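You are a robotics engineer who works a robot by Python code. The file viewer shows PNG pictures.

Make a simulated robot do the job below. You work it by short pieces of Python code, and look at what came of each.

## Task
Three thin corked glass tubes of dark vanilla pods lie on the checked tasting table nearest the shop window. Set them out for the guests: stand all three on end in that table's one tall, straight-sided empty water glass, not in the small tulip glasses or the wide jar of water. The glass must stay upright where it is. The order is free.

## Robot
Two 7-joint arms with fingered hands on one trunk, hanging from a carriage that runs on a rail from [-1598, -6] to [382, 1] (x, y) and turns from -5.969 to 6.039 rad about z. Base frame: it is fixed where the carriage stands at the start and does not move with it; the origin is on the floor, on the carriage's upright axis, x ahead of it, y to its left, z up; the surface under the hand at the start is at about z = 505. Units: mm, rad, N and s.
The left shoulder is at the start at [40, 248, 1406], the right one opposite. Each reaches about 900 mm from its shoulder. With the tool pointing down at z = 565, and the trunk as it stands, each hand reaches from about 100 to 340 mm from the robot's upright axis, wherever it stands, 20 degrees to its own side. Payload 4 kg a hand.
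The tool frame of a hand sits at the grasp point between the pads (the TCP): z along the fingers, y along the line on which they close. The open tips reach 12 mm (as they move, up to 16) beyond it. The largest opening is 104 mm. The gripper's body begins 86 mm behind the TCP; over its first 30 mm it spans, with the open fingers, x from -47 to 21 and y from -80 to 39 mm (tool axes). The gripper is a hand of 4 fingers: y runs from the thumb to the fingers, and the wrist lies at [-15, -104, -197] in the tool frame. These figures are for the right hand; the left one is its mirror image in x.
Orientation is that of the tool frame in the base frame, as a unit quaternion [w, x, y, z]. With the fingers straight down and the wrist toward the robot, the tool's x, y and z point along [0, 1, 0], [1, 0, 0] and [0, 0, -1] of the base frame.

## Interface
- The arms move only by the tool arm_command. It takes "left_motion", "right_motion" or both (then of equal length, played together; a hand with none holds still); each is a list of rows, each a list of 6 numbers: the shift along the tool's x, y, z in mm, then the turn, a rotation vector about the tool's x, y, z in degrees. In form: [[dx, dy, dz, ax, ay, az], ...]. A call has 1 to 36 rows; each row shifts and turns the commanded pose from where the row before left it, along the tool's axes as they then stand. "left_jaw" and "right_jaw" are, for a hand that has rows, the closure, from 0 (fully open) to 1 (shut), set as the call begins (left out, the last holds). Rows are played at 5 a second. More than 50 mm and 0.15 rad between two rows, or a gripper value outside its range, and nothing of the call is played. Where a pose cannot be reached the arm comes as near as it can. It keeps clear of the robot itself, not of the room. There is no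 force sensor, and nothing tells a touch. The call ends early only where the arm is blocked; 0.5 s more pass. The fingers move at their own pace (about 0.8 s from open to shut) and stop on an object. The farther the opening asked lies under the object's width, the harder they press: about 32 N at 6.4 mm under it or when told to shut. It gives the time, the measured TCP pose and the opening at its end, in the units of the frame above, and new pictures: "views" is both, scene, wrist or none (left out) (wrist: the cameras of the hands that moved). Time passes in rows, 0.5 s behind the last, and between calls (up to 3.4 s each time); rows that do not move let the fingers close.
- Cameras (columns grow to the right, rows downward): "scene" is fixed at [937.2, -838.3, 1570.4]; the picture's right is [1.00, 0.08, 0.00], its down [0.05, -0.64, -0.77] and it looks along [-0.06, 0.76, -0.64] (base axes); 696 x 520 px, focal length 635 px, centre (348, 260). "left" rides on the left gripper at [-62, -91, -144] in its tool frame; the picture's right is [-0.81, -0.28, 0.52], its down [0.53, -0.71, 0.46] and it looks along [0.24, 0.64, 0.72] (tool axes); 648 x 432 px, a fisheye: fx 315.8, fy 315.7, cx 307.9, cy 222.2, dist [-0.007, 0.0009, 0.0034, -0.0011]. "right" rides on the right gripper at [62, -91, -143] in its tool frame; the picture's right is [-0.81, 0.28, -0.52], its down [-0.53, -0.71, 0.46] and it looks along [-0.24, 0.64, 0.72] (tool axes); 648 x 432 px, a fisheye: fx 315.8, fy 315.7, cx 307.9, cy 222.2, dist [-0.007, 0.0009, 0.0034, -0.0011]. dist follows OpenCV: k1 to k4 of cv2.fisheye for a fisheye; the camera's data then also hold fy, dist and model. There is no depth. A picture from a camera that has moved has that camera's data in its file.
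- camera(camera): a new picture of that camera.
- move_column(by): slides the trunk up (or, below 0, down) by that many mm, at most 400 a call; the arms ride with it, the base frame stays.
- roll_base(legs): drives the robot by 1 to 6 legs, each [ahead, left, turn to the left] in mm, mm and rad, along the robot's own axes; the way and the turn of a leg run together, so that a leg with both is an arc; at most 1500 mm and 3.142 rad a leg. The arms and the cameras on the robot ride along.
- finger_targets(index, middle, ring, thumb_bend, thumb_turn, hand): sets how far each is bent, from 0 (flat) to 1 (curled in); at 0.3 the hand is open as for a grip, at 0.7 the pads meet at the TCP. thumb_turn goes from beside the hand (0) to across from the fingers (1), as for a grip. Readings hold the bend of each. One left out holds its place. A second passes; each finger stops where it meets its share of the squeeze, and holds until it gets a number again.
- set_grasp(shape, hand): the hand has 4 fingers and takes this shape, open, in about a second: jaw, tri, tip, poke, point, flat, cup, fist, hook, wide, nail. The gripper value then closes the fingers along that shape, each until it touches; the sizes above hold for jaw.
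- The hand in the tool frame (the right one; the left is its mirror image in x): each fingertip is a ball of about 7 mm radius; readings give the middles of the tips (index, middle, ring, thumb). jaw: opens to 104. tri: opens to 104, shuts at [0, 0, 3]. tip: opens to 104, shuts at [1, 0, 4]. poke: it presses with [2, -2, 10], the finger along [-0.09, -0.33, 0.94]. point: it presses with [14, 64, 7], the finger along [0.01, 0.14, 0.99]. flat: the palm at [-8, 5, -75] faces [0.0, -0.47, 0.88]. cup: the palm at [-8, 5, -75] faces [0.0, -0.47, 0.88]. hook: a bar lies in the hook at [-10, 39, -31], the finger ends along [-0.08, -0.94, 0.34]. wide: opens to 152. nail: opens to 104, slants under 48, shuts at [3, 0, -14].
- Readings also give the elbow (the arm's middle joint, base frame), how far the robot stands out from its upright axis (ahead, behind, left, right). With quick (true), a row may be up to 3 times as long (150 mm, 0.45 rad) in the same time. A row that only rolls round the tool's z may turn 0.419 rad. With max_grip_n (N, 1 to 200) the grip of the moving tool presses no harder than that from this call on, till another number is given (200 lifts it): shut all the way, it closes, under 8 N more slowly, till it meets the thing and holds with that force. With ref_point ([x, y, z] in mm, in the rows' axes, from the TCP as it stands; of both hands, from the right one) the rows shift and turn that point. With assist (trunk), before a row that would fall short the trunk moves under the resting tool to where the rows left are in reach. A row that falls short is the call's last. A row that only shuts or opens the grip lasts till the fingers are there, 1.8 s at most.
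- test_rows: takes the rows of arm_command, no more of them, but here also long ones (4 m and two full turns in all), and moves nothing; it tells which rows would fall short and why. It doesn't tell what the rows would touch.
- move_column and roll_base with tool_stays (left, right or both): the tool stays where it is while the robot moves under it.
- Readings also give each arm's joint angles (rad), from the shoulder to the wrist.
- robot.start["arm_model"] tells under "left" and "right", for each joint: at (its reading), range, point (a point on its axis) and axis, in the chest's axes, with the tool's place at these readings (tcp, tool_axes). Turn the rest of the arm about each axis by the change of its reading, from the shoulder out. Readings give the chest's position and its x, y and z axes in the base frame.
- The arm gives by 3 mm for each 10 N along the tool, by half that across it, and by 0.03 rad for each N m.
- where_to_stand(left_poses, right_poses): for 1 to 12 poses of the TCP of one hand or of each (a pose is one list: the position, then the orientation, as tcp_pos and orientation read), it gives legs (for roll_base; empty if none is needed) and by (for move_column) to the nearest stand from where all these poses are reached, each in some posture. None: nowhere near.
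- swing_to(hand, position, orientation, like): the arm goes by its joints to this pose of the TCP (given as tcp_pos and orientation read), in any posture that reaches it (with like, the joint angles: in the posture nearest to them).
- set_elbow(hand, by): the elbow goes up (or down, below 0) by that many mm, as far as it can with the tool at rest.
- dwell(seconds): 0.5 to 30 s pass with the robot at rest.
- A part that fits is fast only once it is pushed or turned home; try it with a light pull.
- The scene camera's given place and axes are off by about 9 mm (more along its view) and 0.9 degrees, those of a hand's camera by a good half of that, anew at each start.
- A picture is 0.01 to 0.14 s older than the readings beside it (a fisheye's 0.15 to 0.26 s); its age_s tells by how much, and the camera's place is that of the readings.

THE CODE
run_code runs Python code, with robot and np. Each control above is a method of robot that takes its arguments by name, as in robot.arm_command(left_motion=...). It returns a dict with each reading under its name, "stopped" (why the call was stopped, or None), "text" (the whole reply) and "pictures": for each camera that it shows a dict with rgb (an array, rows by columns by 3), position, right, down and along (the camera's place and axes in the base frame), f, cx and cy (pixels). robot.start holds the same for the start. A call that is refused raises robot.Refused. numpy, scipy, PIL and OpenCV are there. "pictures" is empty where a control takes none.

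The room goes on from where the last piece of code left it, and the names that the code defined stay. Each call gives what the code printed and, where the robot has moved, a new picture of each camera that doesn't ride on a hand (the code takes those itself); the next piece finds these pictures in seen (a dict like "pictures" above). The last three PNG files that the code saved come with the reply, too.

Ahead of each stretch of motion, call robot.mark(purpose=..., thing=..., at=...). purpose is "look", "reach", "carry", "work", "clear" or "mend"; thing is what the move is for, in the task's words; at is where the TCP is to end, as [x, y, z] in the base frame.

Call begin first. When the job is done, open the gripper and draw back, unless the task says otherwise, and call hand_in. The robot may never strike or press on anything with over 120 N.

Request:
begin()

```text
The code runs in /workdir/runs/start0.
time_s: 0.0
left_tcp_pos: [350.0, 298.5, 1042.9]
left_orientation: [0.001, 0.707, 0.707, 0.0]
left_width: 103.5
left_shape: jaw
left_bend: [0.3, 0.3, 0.3, 0.3, 0.97]
left_fingertips: [[-5.7, 57.7, 3.4], [11.2, 59.2, 4.1], [27.9, 60.2, 0.0], [-0.3, -58.7, 1.9]]
left_joint angles: [-0.586, 0.691, 0.133, 2.505, 0.363, -1.23, 0.499]
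left_elbow: [-74.7, 458.5, 1183.0]
right_tcp_pos: [480.7, -95.8, 1057.9]
right_orientation: [0.0, 0.707, 0.707, 0.001]
right_width: 103.8
right_shape: jaw
right_bend: [0.3, 0.3, 0.3, 0.3, 0.97]
right_fingertips: [[5.9, 58.1, 2.8], [-11.0, 58.9, 3.6], [-27.9, 58.9, -0.1], [-0.7, -58.9, 1.8]]
right_joint angles: [0.14, 0.124, -0.473, 2.087, -0.126, -1.581, 0.471]
right_elbow: [110.9, -273.8, 1090.7]
trunk travel left (down, up): [-528.0, 235.0]
robot x, y, heading: [-3.8, 0.7, 0.005]
stands out: [558.0, 147.0, 538.0, 343.0]
chest position: [-0.9, -0.6, 1406.6]
chest axes: [[1.0, 0.0, 0.0], [0.0, 1.0, 0.0], [0.0, 0.0, 1.0]]
at 0 s; pictures: scene
```

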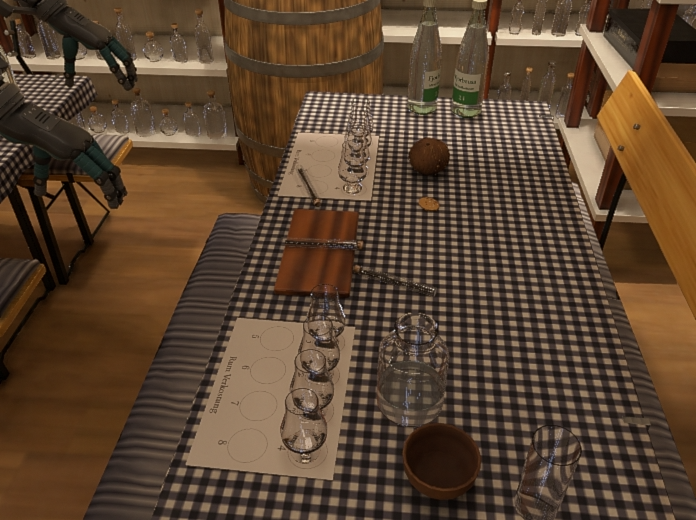

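```python
import numpy as np, cv2
from PIL import Image
s=robot.start
for k,v in s.items():
    if k not in('pictures','text'): print(k,v)
p=s['pictures']['scene']
print({k:v for k,v in p.items() if k!='rgb'})
Image.fromarray(p['rgb']).resize((1392,1040),Image.LANCZOS).save('scene0.png')
for c in ['left','right']:
    r=robot.camera(camera=c)
    q=r['pictures'][c]
    print({k:v for k,v in q.items() if k!='rgb'})
    Image.fromarray(q['rgb']).resize((1296,864),Image.LANCZOS).save(c+'0.png')
```

```text
stopped None
time_s 0.0
left_tcp_pos [350.0, 298.5, 1042.9]
left_orientation [0.001, 0.707, 0.707, 0.0]
left_width 103.5
left_shape jaw
left_bend [0.3, 0.3, 0.3, 0.3, 0.97]
left_fingertips [[-5.7, 57.7, 3.4], [11.2, 59.2, 4.1], [27.9, 60.2, 0.0], [-0.3, -58.7, 1.9]]
left_joint angles [-0.586, 0.691, 0.133, 2.505, 0.363, -1.23, 0.499]
left_elbow [-74.7, 458.5, 1183.0]
right_tcp_pos [480.7, -95.8, 1057.9]
right_orientation [0.0, 0.707, 0.707, 0.001]
right_width 103.8
right_shape jaw
right_bend [0.3, 0.3, 0.3, 0.3, 0.97]
right_fingertips [[5.9, 58.1, 2.8], [-11.0, 58.9, 3.6], [-27.9, 58.9, -0.1], [-0.7, -58.9, 1.8]]
right_joint angles [0.14, 0.124, -0.473, 2.087, -0.126, -1.581, 0.471]
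right_elbow [110.9, -273.8, 1090.7]
trunk travel left (down, up) [-528.0, 235.0]
robot x, y, heading [-3.8, 0.7, 0.005]
stands out [558.0, 147.0, 538.0, 343.0]
chest position [-0.9, -0.6, 1406.6]
chest axes [[1.0, 0.0, 0.0], [0.0, 1.0, 0.0], [0.0, 0.0, 1.0]]
arm_model {'left': {'at': [-0.58661, 0.69098, 0.13317, 2.50507, 0.36338, -1.23098, 0.49951], 'range': [[-1.15192, 2.96706], [-0.40143, 2.56563], [-2.56563, 2.56563], [0.03491, 2.51327], [-2.86234, 2.86234], [-2.00713, 2.00713], [-3.00197, 3.00197]], 'point': [[40.0, 176.5, 0.0], [40.0, 248.3, 0.0], [-1.5, 310.3, -62.5], [-71.6, 458.2, -222.9], [39.1, 421.6, -220.4], [245.0, 313.6, -165.0], [278.1, 313.6, -208.9]], 'axis': [[0.0, -1.0, 0.0], [0.8328, 0.0, -0.5536], [0.4266, -0.6373, 0.6418], [-0.239, -0.7638, -0.5996], [-0.8615, 0.4516, -0.2319], [-0.3826, -0.8778, -0.2882], [-0.6018, 0.0001, 0.7986]], 'slides': [False, False, False, False, False, False, False], 'tcp': [349.5, 298.6, -362.2], 'tool_axes': [[0.0001, 1.0, 0.0], [1.0, -0.0001, 0.0], [0.0, 0.0, -1.0]]}, 'right': {'at': [0.13875, 0.12374, -0.47333, 2.08706, -0.12566, -1.58057, 0.47141], 'range': [[-1.15192, 2.96706], [-0.40143, 2.56563], [-2.56563, 2.56563], [0.03491, 2.51327], [-2.86234, 2.86234], [-2.00713, 2.00713], [-3.00197, 3.00197]], 'point': [[40.0, -176.5, 0.0], [40.0, -248.3, 0.0], [53.4, -260.3, -95.6], [111.9, -274.4, -316.8], [208.5, -219.7, -280.9], [377.1, -111.1, -150.9], [410.2, -111.1, -194.8]], 'axis': [[0.0, -1.0, 0.0], [-0.9904, 0.0, -0.1383], [0.1373, -0.1233, -0.9828], [0.4362, -0.8833, 0.1718], [0.7056, 0.4543, 0.5438], [0.3629, -0.8909, 0.2733], [0.6017, 0.0, -0.7987]], 'slides': [False, False, False, False, False, False, False], 'tcp': [481.5, -96.1, -348.2], 'tool_axes': [[-0.0001, 1.0, -0.0001], [1.0, 0.0001, -0.0001], [-0.0001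, -0.0001, -1.0]]}}
{'position': array([ 937.2, -838.3, 1570.4]), 'right': array([0.9967, 0.0806, 0.    ]), 'down': array([ 0.0518, -0.6398, -0.7668]), 'along': array([-0.0618,  0.7643, -0.6419]), 'f': 635.3, 'cx': 348.0, 'cy': 260.0, 'age_s': 0.051}
{'position': array([ 258.6,  235.6, 1186.2]), 'right': array([-0.2749, -0.8099, -0.5182]), 'down': array([-0.7129,  0.5334, -0.4553]), 'along': array([ 0.6452,  0.2443, -0.724 ]), 'f': 315.8, 'cx': 307.9, 'cy': 222.2, 'fy': 315.7, 'dist': array([-0.007 ,  0.0009,  0.0034, -0.0011]), 'model': 'fisheye', 'age_s': 0.201}
{'position': array([ 389.1,  -33.2, 1200.8]), 'right': array([ 0.2748, -0.8101,  0.5179]), 'down': array([-0.7137, -0.5328, -0.4548]), 'along': array([ 0.6443, -0.2446, -0.7245]), 'f': 315.8, 'cx': 307.9, 'cy': 222.2, 'fy': 315.7, 'dist': array([-0.007 ,  0.0009,  0.0034, -0.0011]), 'model': 'fisheye', 'age_s': 0.193}
at 0 s; pictures: scene0.png, left0.png, right0.png
```

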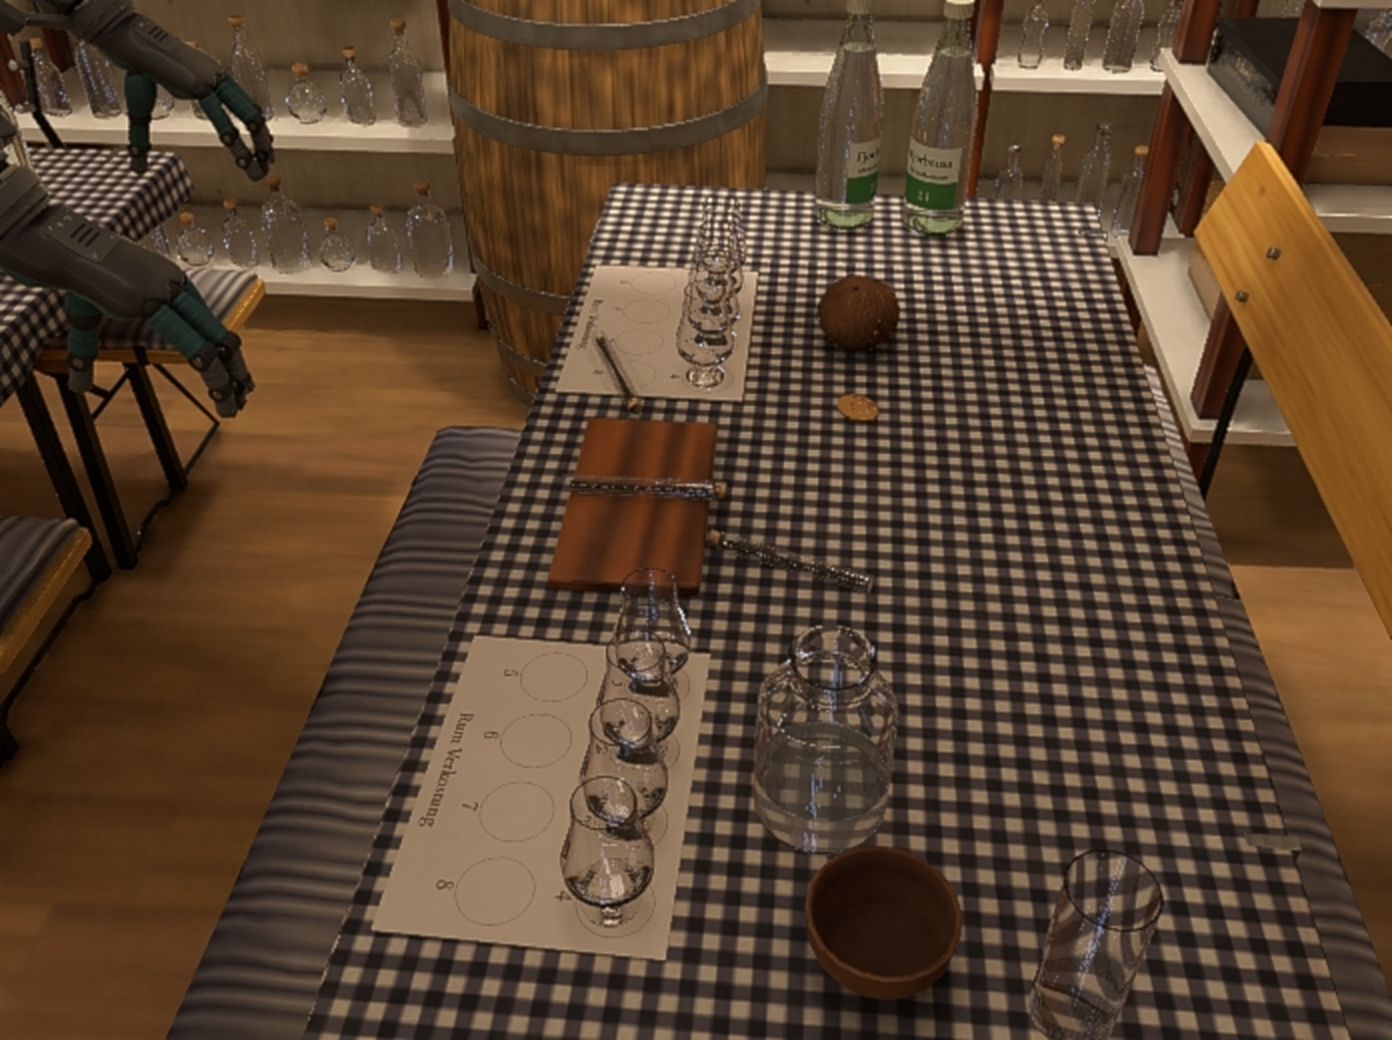

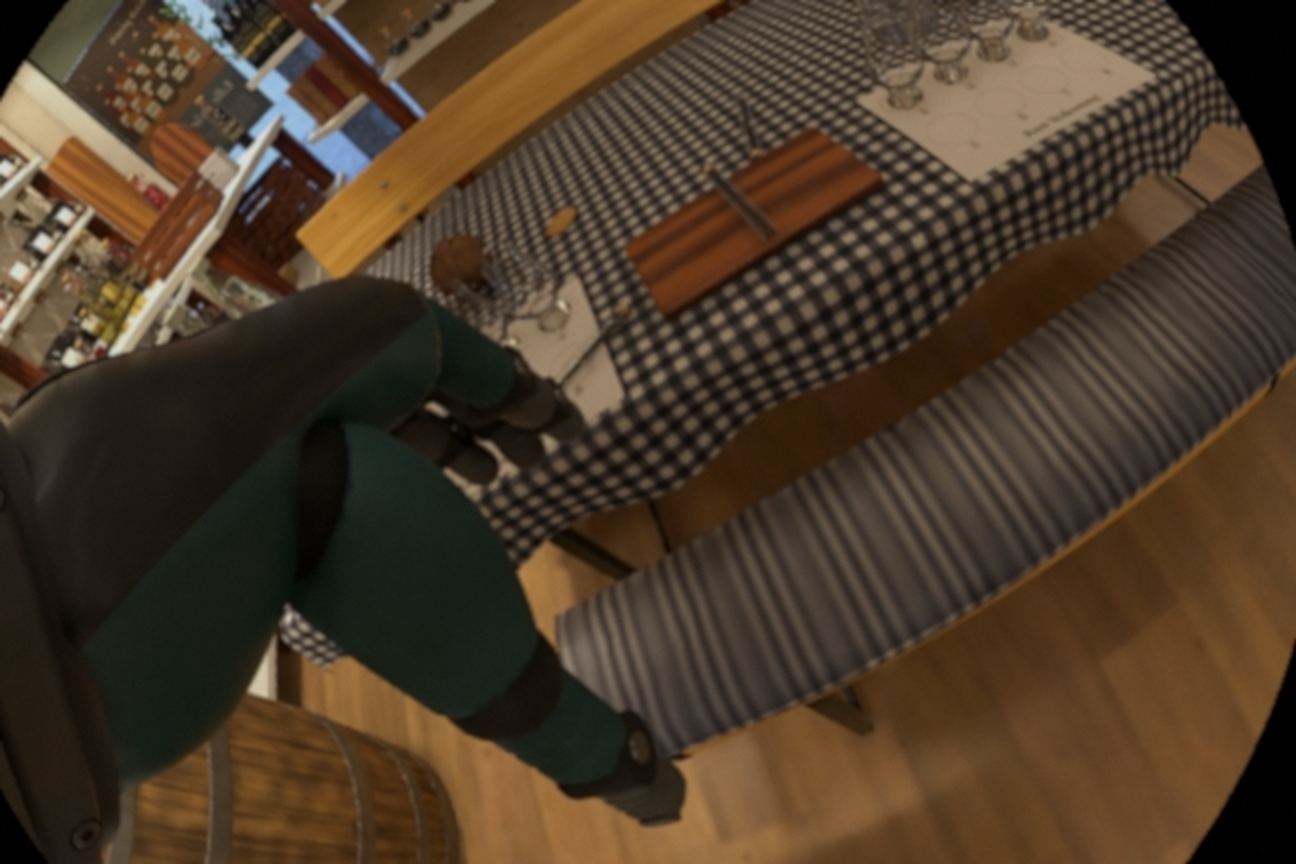

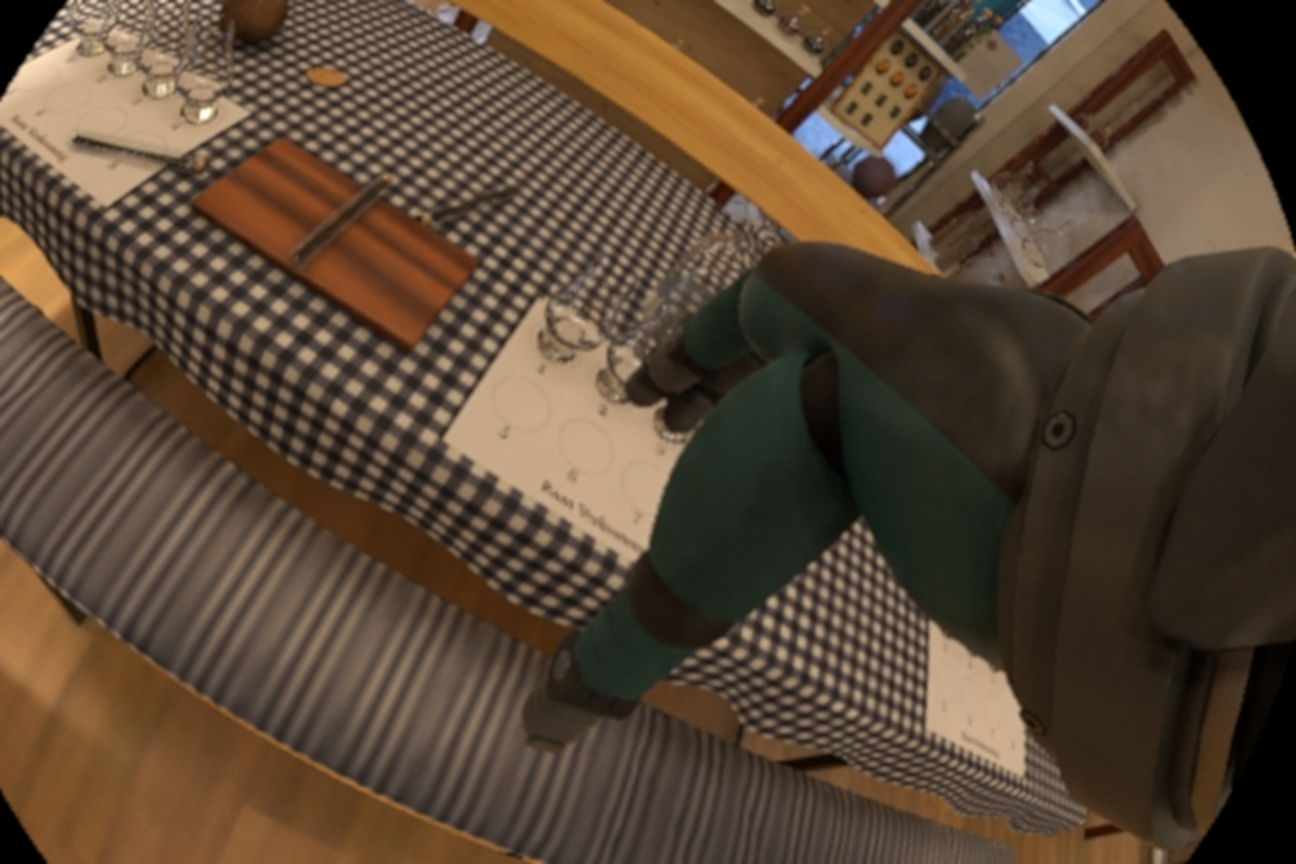

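```python
from scipy.spatial.transform import Rotation as Rot
P0={'scene':s['pictures']['scene']}
for c in ['left','right']:
    P0[c]=robot.camera(camera=c)['pictures'][c]
def ray(p,u,v):
    x=(u-p['cx'])/p['f']; y=(v-p['cy'])/p.get('fy',p['f'])
    if p.get('model')=='fisheye':
        td=np.hypot(x,y); k=p['dist']; t=td
        for _ in range(20):
            t=td/(1+k[0]*t**2+k[1]*t**4+k[2]*t**6+k[3]*t**8)
        d=np.array([np.sin(t)*x/max(td,1e-9),np.sin(t)*y/max(td,1e-9),np.cos(t)])
    else: d=np.array([x,y,1.])
    d=d[0]*np.array(p['right'])+d[1]*np.array(p['down'])+d[2]*np.array(p['along'])
    return np.array(p['position'],float),d/np.linalg.norm(d)
def proj(p,X):
    X=np.atleast_2d(np.array(X,float))-p['position']
    x=X@p['right'];y=X@p['down'];z=X@p['along']
    if p.get('model')=='fisheye':
        r=np.hypot(x,y);t=np.arctan2(r,z);k=p['dist']
        td=t*(1+k[0]*t**2+k[1]*t**4+k[2]*t**6+k[3]*t**8)
        return np.c_[p['cx']+p['f']*td*x/r,p['cy']+p['fy']*td*y/r]
    return np.c_[p['cx']+p['f']*x/z,p['cy']+p['f']*y/z]
def onz(p,u,v,z):
    o,d=ray(p,u,v); return o+d*(z-o[2])/d[2]
def tri(obs):
    A=np.zeros((3,3));b=np.zeros(3);rs=[]
    for p,u,v in obs:
        o,d=ray(p,u,v);M=np.eye(3)-np.outer(d,d);A+=M;b+=M@o;rs.append((o,M))
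    X=np.linalg.solve(A,b)
    return X.round(1),[round(float(np.linalg.norm(M@(X-o))),1) for o,M in rs]
def crop(p,u0,v0,u1,v1,k,name,marks=None,grid=10,gamma=1.0):
    im=p['rgb'][v0:v1,u0:u1]
    if gamma!=1: im=(255*(im/255.)**gamma).astype(np.uint8)
    im=cv2.resize(im,None,fx=k,fy=k,interpolation=cv2.INTER_CUBIC)
    if grid:
        for u in range((u0//grid+1)*grid,u1,grid):
            x=int((u-u0+.5)*k); cv2.line(im,(x,0),(x,8),(255,255,0),1)
            if u%(2*grid)==0: cv2.putText(im,str(u),(x-12,20),0,.4,(255,255,0),1)
        for v in range((v0//grid+1)*grid,v1,grid):
            y=int((v-v0+.5)*k); cv2.line(im,(0,y),(8,y),(255,255,0),1)
            if v%(2*grid)==0: cv2.putText(im,str(v),(10,y+4),0,.4,(255,255,0),1)
    if marks is not None:
        for m in marks:
            cv2.circle(im,(int((m[0]-u0+.5)*k),int((m[1]-v0+.5)*k)),2,(0,255,0),-1)
    Image.fromarray(im).save(name)
crop(P0['scene'],260,140,460,320,6,'a.png',gamma=.7)
crop(P0['right'],20,30,280,200,5,'b.png',gamma=.7)
crop(P0['left'],250,20,480,230,5,'c.png',gamma=.7)
```

```text
at 0 s; pictures: a.png, b.png, c.png
```

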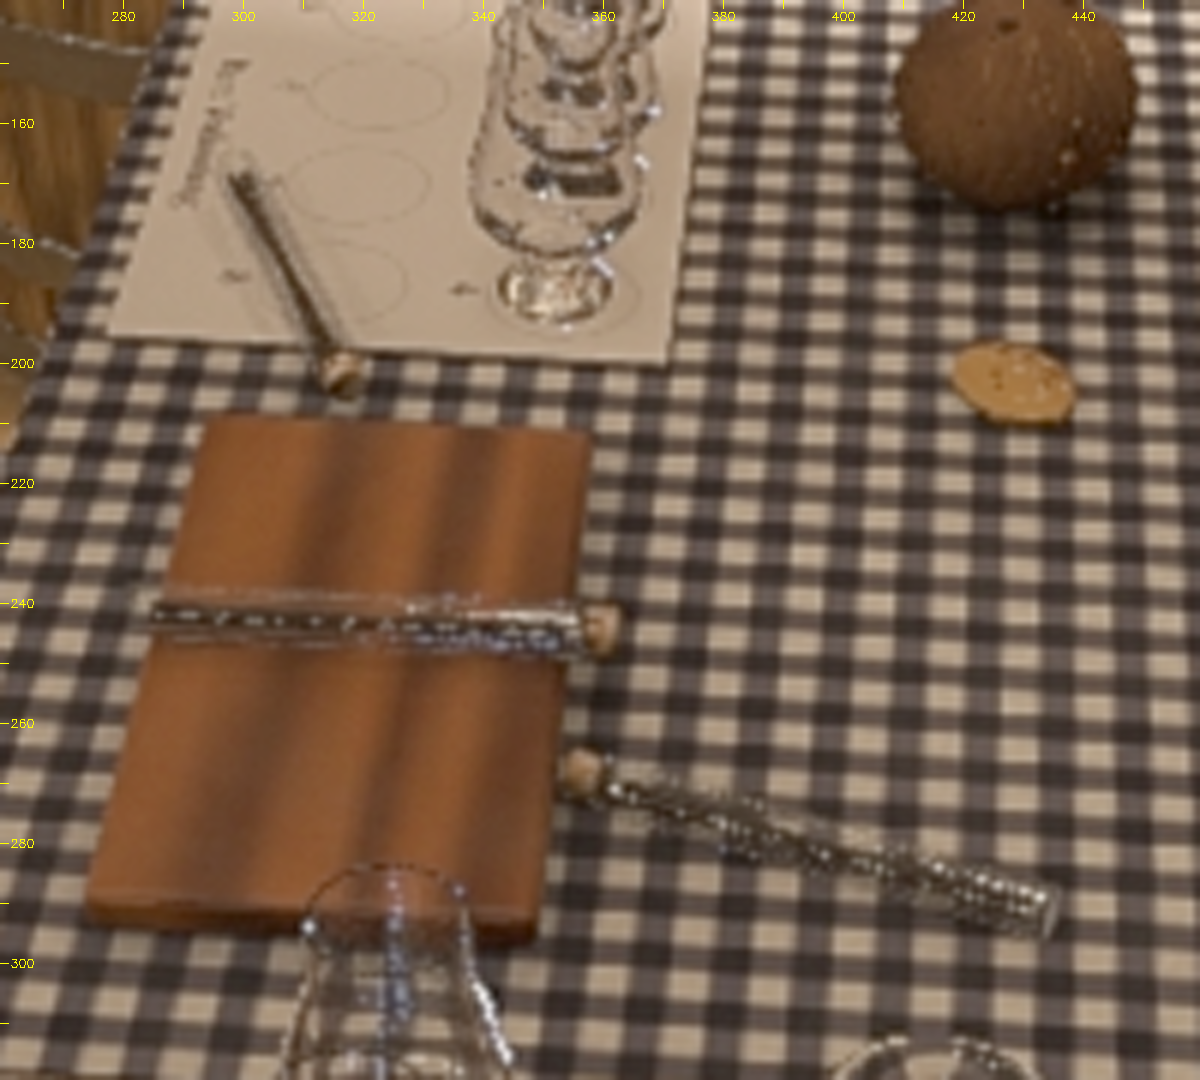

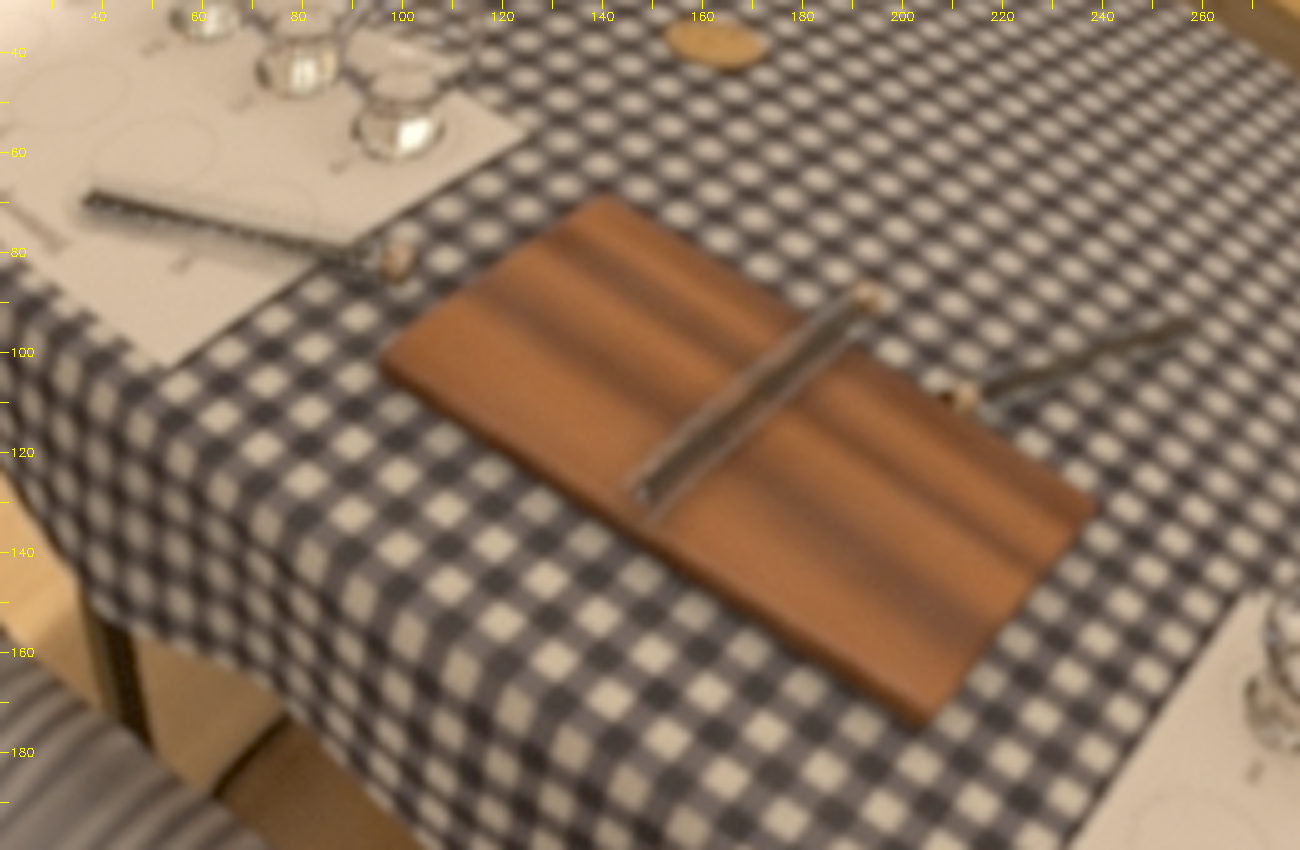

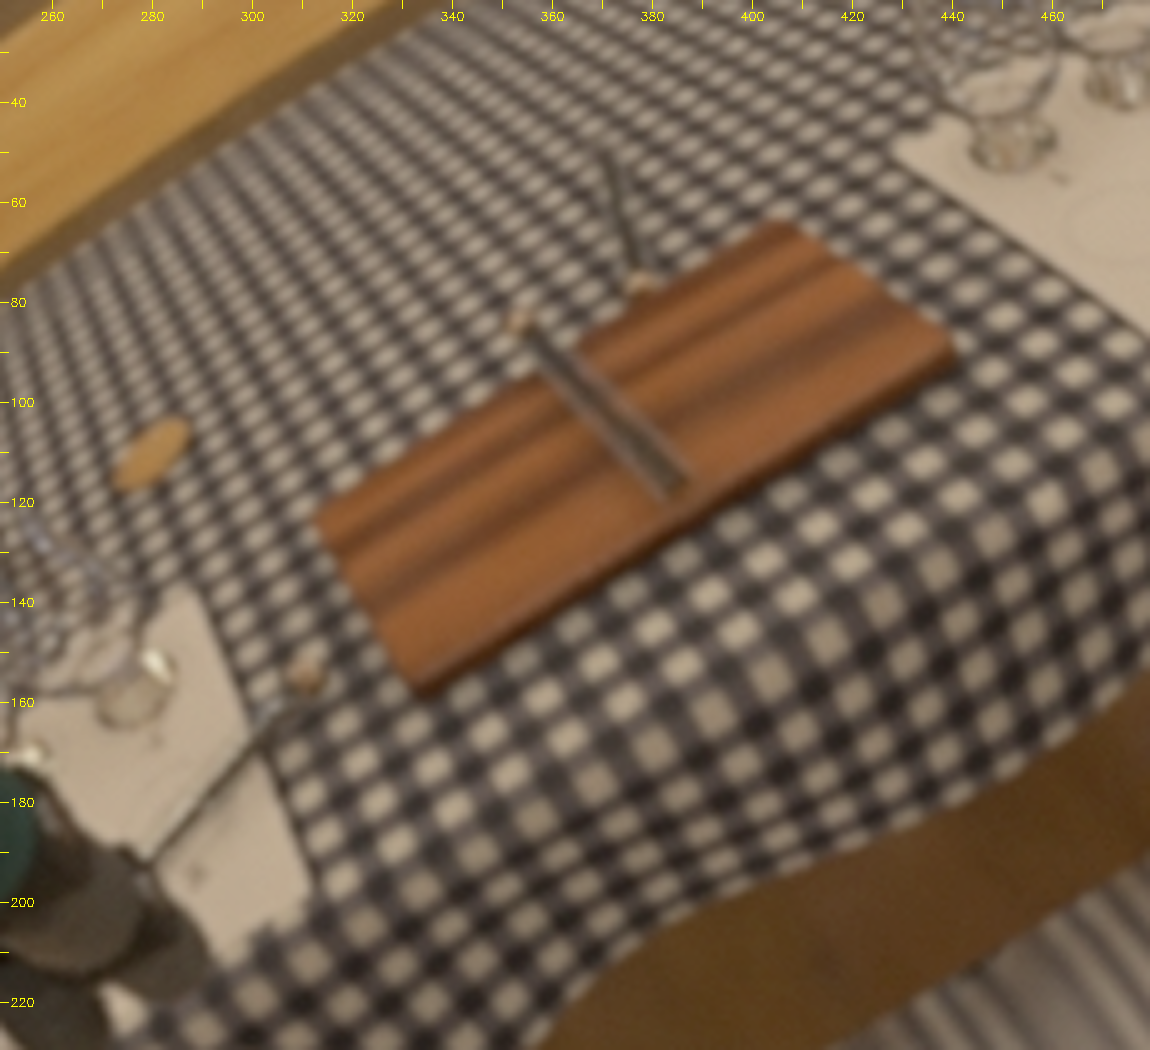

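```python
S,Rr,L=P0['scene'],P0['right'],P0['left']
def cs(x,y): return (260+x/6-.5,140+y/6-.5)
def cr(x,y): return (20+x/5-.5,30+y/5-.5)
def cl(x,y): return (250+x/5-.5,20+y/5-.5)
F={'cookie':(cs(1013,382),cr(714,44),cl(152,455)),
'corkA':(cs(342,372),cr(397,262),cl(307,673)),
'endA':(cs(238,177),cr(88,200),None),
'corkB':(cs(601,629),cr(866,296),cl(520,324)),
'endB':(cs(152,612),cr(640,497),cl(680,490)),
'corkC':(cs(582,773),cr(960,398),cl(641,287)),
'endC':(cs(1050,912),cr(1195,322),cl(604,150)),
'b1':(cs(207,416),cr(380,358),cl(415,690)),
'b2':(cs(592,433),cr(607,193),cl(312,518)),
'b3':(cs(541,915),cr(1098,503),cl(785,217)),
'b4':(cs(86,903),cr(922,715),cl(958,340)),
'p1':(cs(107,337),cr(165,372),cl(312,893)),
'p2':(cs(668,363),cr(531,129),cl(190,583)),
'p3':((236.5,317.5),(222,219.5),(486,90)),
'p4':((355,327),cr(1243,594),cl(890,150))}
for k,v in F.items():
    print(k,tri([(c,*x) for c,x in zip((S,Rr,L),v) if x is not None]), tri([(c,*x) for c,x in zip((S,Rr),v)]))
crop(S,490,400,620,520,8,'a.png',gamma=.7)
crop(S,260,270,500,520,4,'b.png',gamma=.7)
crop(Rr,250,80,450,260,6,'c.png',gamma=.7)
```

```text
cookie (array([1020.5,  338.4,  767. ]), [6.4, 7.8, 6.2]) (array([1023.1,  347. ,  758.9]), [4.7, 4.7])
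corkA (array([774.9, 314.6, 774.3]), [6.5, 6.0, 4.3]) (array([775.1, 320.5, 768.2]), [5.1, 5.1])
endA (array([716.4, 458.4, 764.4]), [5.2, 5.2]) (array([716.4, 458.4, 764.4]), [5.2, 5.2])
corkB (array([881.2, 150.6, 791.2]), [7.0, 8.4, 4.6]) (array([882.8, 156.4, 785.3]), [6.6, 6.6])
endB (array([730.9, 150.3, 786.2]), [4.8, 7.3, 3.4]) (array([732.2, 155. , 782.5]), [5.5, 5.5])
corkC (array([878.4,  93.6, 775.1]), [5.6, 8.8, 5.3]) (array([880.6, 100. , 769.1]), [5.7, 5.7])
endC (array([1025.9,   43. ,  769.2]), [3.8, 9.9, 7.6]) (array([1030.2,   50.7,  763.4]), [4.8, 4.8])
b1 (array([729.8, 279.4, 774.6]), [4.6, 5.0, 2.5]) (array([730.1, 284. , 770.3]), [4.1, 4.1])
b2 (array([868.9, 280.7, 775.8]), [6.0, 7.1, 3.7]) (array([870.2, 286.8, 770.5]), [5.5, 5.5])
b3 (array([868.9,  20.1, 776. ]), [3.2, 8.9, 7.6]) (array([872.5,  26.9, 771.2]), [4.1, 4.1])
b4 (array([729.5,  20. , 774.5]), [5.3, 10.1, 6.6]) (array([731.8,  26.6, 768. ]), [6.1, 6.1])
p1 (array([680.9, 353.4, 758.4]), [6.7, 4.6, 4.0]) (array([680.2, 357.3, 753.5]), [5.0, 5.0])
p2 (array([893.6, 346.9, 765.3]), [8.6, 7.3, 6.5]) (array([894.5, 354.2, 757.3]), [6.3, 6.3])
p3 (array([673. , -48.2, 763.1]), [3.2, 9.7, 7.4]) (array([675.9, -43.9, 760.4]), [5.8, 5.8])
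p4 (array([885.8, -52.1, 763.5]), [5.3, 11.3, 7.9]) (array([889.2, -45.1, 756.7]), [6.4, 6.4])
at 0 s; pictures: a.png, b.png, c.png
```

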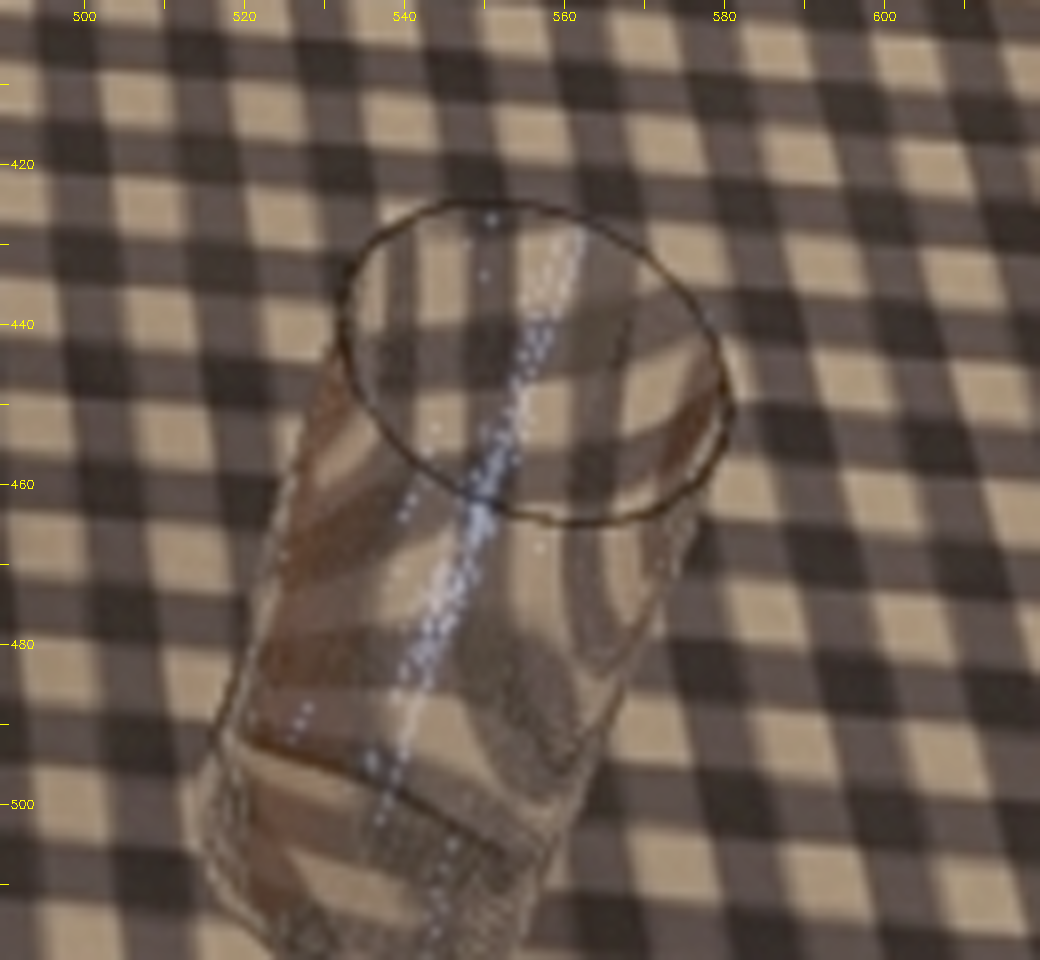

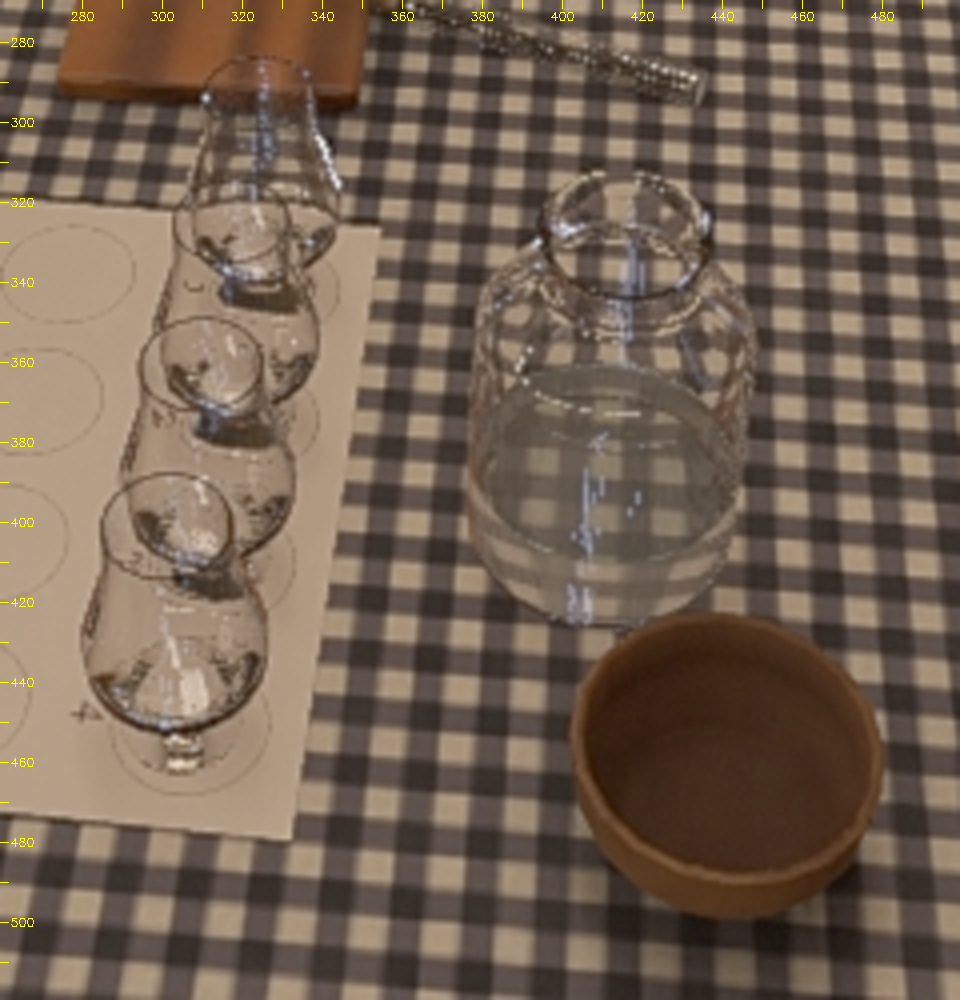

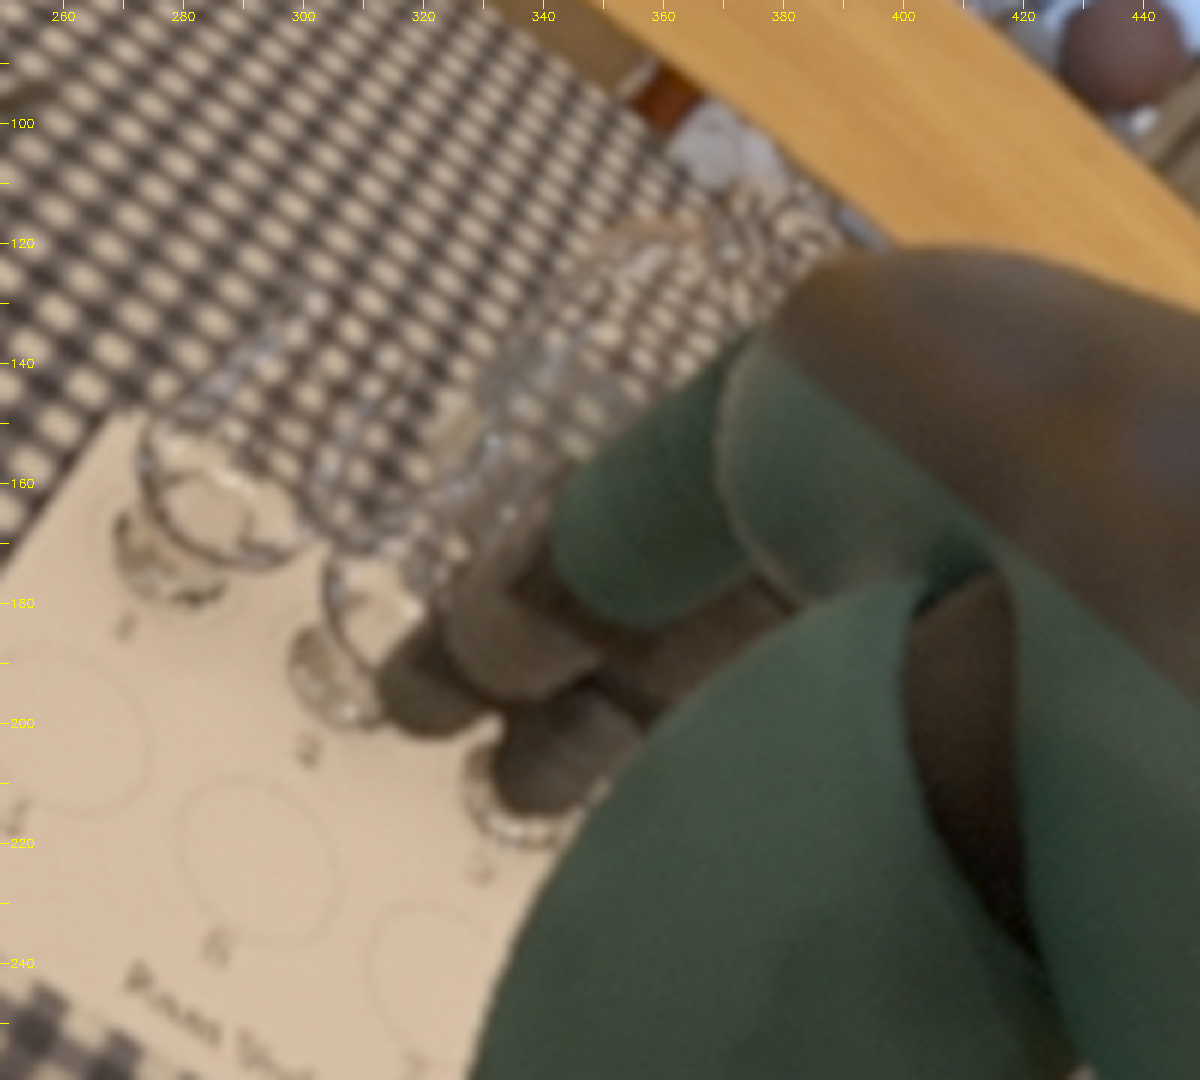

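```python
def Rq(q): return Rot.from_quat([q[1],q[2],q[3],q[0]]).as_matrix()
def tips(r,h): return np.array(r[h+'_tcp_pos'])+np.array(r[h+'_fingertips'])@Rq(r[h+'_orientation']).T
T=np.r_[tips(s,'left'),tips(s,'right')]
crop(S,0,0,160,230,5,'a.png',marks=proj(S,T),gamma=.6)
def ortho(p,z,x0,x1,y0,y1,res=1.):
    xs=np.arange(x1,x0,-res);ys=np.arange(y1,y0,-res)
    X,Y=np.meshgrid(xs,ys,indexing='ij')
    uv=proj(p,np.c_[X.ravel(),Y.ravel(),np.full(X.size,z)]).astype(np.float32)
    return cv2.remap(p['rgb'],uv[:,0].reshape(X.shape),uv[:,1].reshape(X.shape),cv2.INTER_CUBIC)
ims=[ortho(c,760,620,1320,-500,750,1.5) for c in (S,Rr,L)]
Image.fromarray((255*(np.vstack(ims)/255.)**.7).astype(np.uint8)).save('b.png')
a=Rr['rgb'].copy();b=L['rgb'].copy()
a=cv2.resize(a,None,fx=2,fy=2);b=cv2.resize(b,None,fx=2,fy=2)
for m in proj(Rr,T[4:]): cv2.circle(a,(int(m[0]*2+1),int(m[1]*2+1)),3,(0,255,0),-1)
for m in proj(L,T[:4]): cv2.circle(b,(int(m[0]*2+1),int(m[1]*2+1)),3,(0,255,0),-1)
Image.fromarray((255*(np.hstack([a[250:,400:900],b[250:,350:850]])/255.)**.6).astype(np.uint8)).save('c.png')
```

```text
at 0 s; pictures: a.png, b.png, c.png
```

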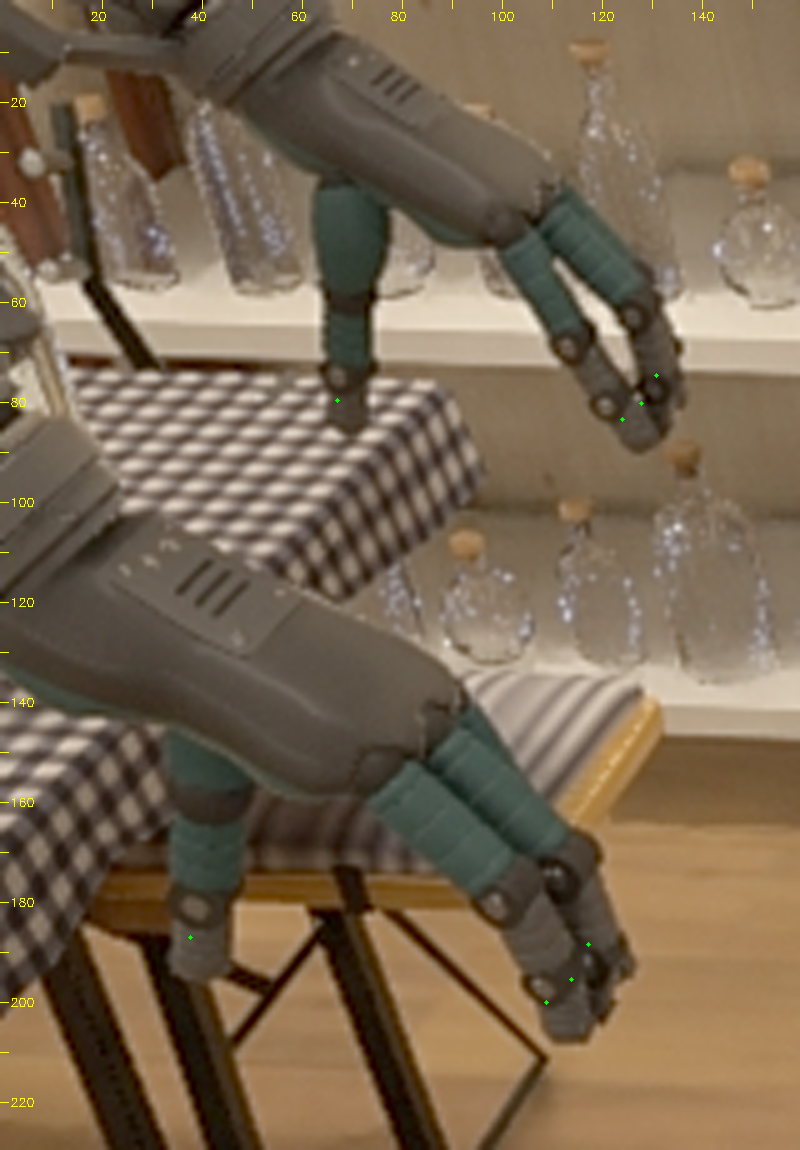

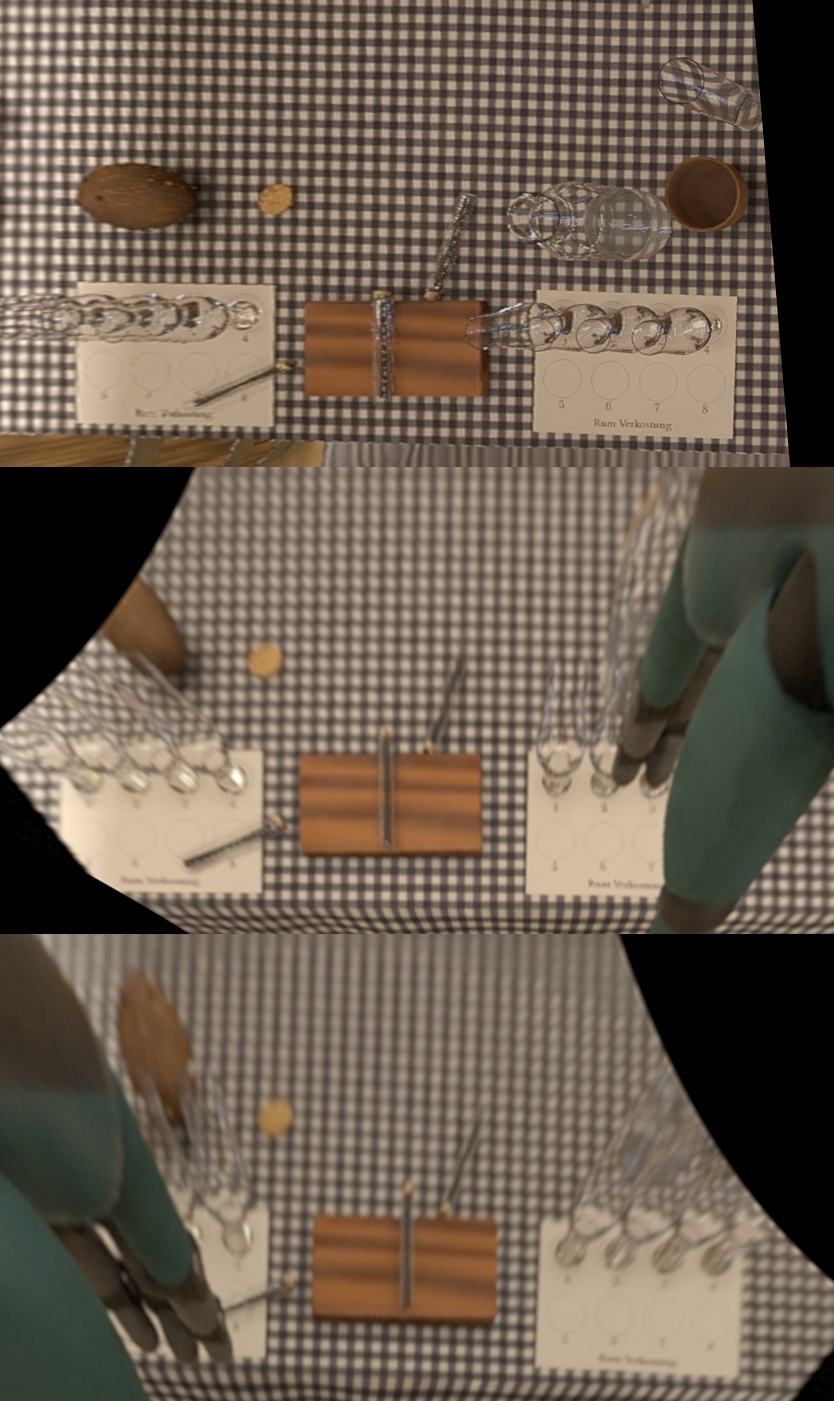

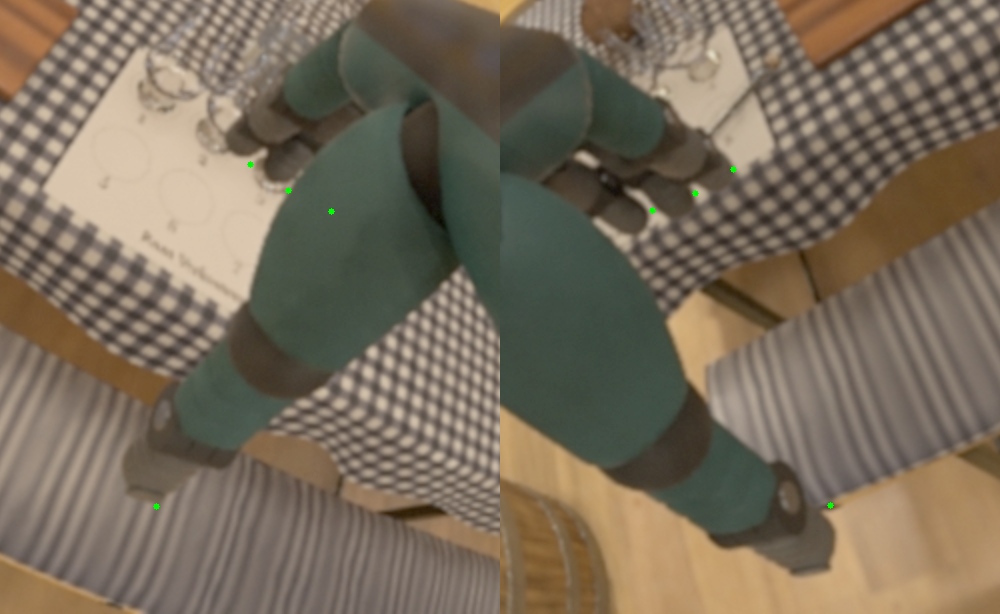

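```python
crop(Rr,240,150,400,400,4,'a.png',marks=proj(Rr,T[4:]),gamma=.55)
crop(L,200,160,360,430,4,'b.png',marks=proj(L,T[:4]),gamma=.55)
o=ortho(S,760,620,1320,-500,750,1.)
g=cv2.cvtColor(o,cv2.COLOR_RGB2GRAY).astype(float)[20:230,350:950]
g-=g.mean(); g*=np.outer(np.hanning(g.shape[0]),np.hanning(g.shape[1]))
Fq=np.abs(np.fft.fftshift(np.fft.fft2(g,(4096,4096))))
Fq[2048-60:2048+60,2048-60:2048+60]=0
for i in range(4):
    a,b=np.unravel_index(Fq.argmax(),Fq.shape);print(a-2048,b-2048,4096/np.hypot(a-2048,b-2048));Fq[a-40:a+40,b-40:b+40]=0
print(proj(S,T).round(1));print(proj(Rr,T[4:]).round(1));print(proj(L,T[:4]).round(1))
```

```text
-3 -167 24.52298954600699
3 167 24.52298954600699
-165 4 24.81695109466583
165 -4 24.81695109466583
[[124.   83.4]
 [127.8  80.1]
 [130.7  74.6]
 [ 67.   79.6]
 [117.3 188.5]
 [113.8 195.5]
 [108.8 200. ]
 [ 37.6 186.9]]
[[324.9 207. ]
 [343.7 219.9]
 [365.1 230.2]
 [277.9 377.5]]
[[291.4 209. ]
 [272.4 221.1]
 [250.7 230. ]
 [339.7 377.4]]
at 0 s; pictures: a.png, b.png
```

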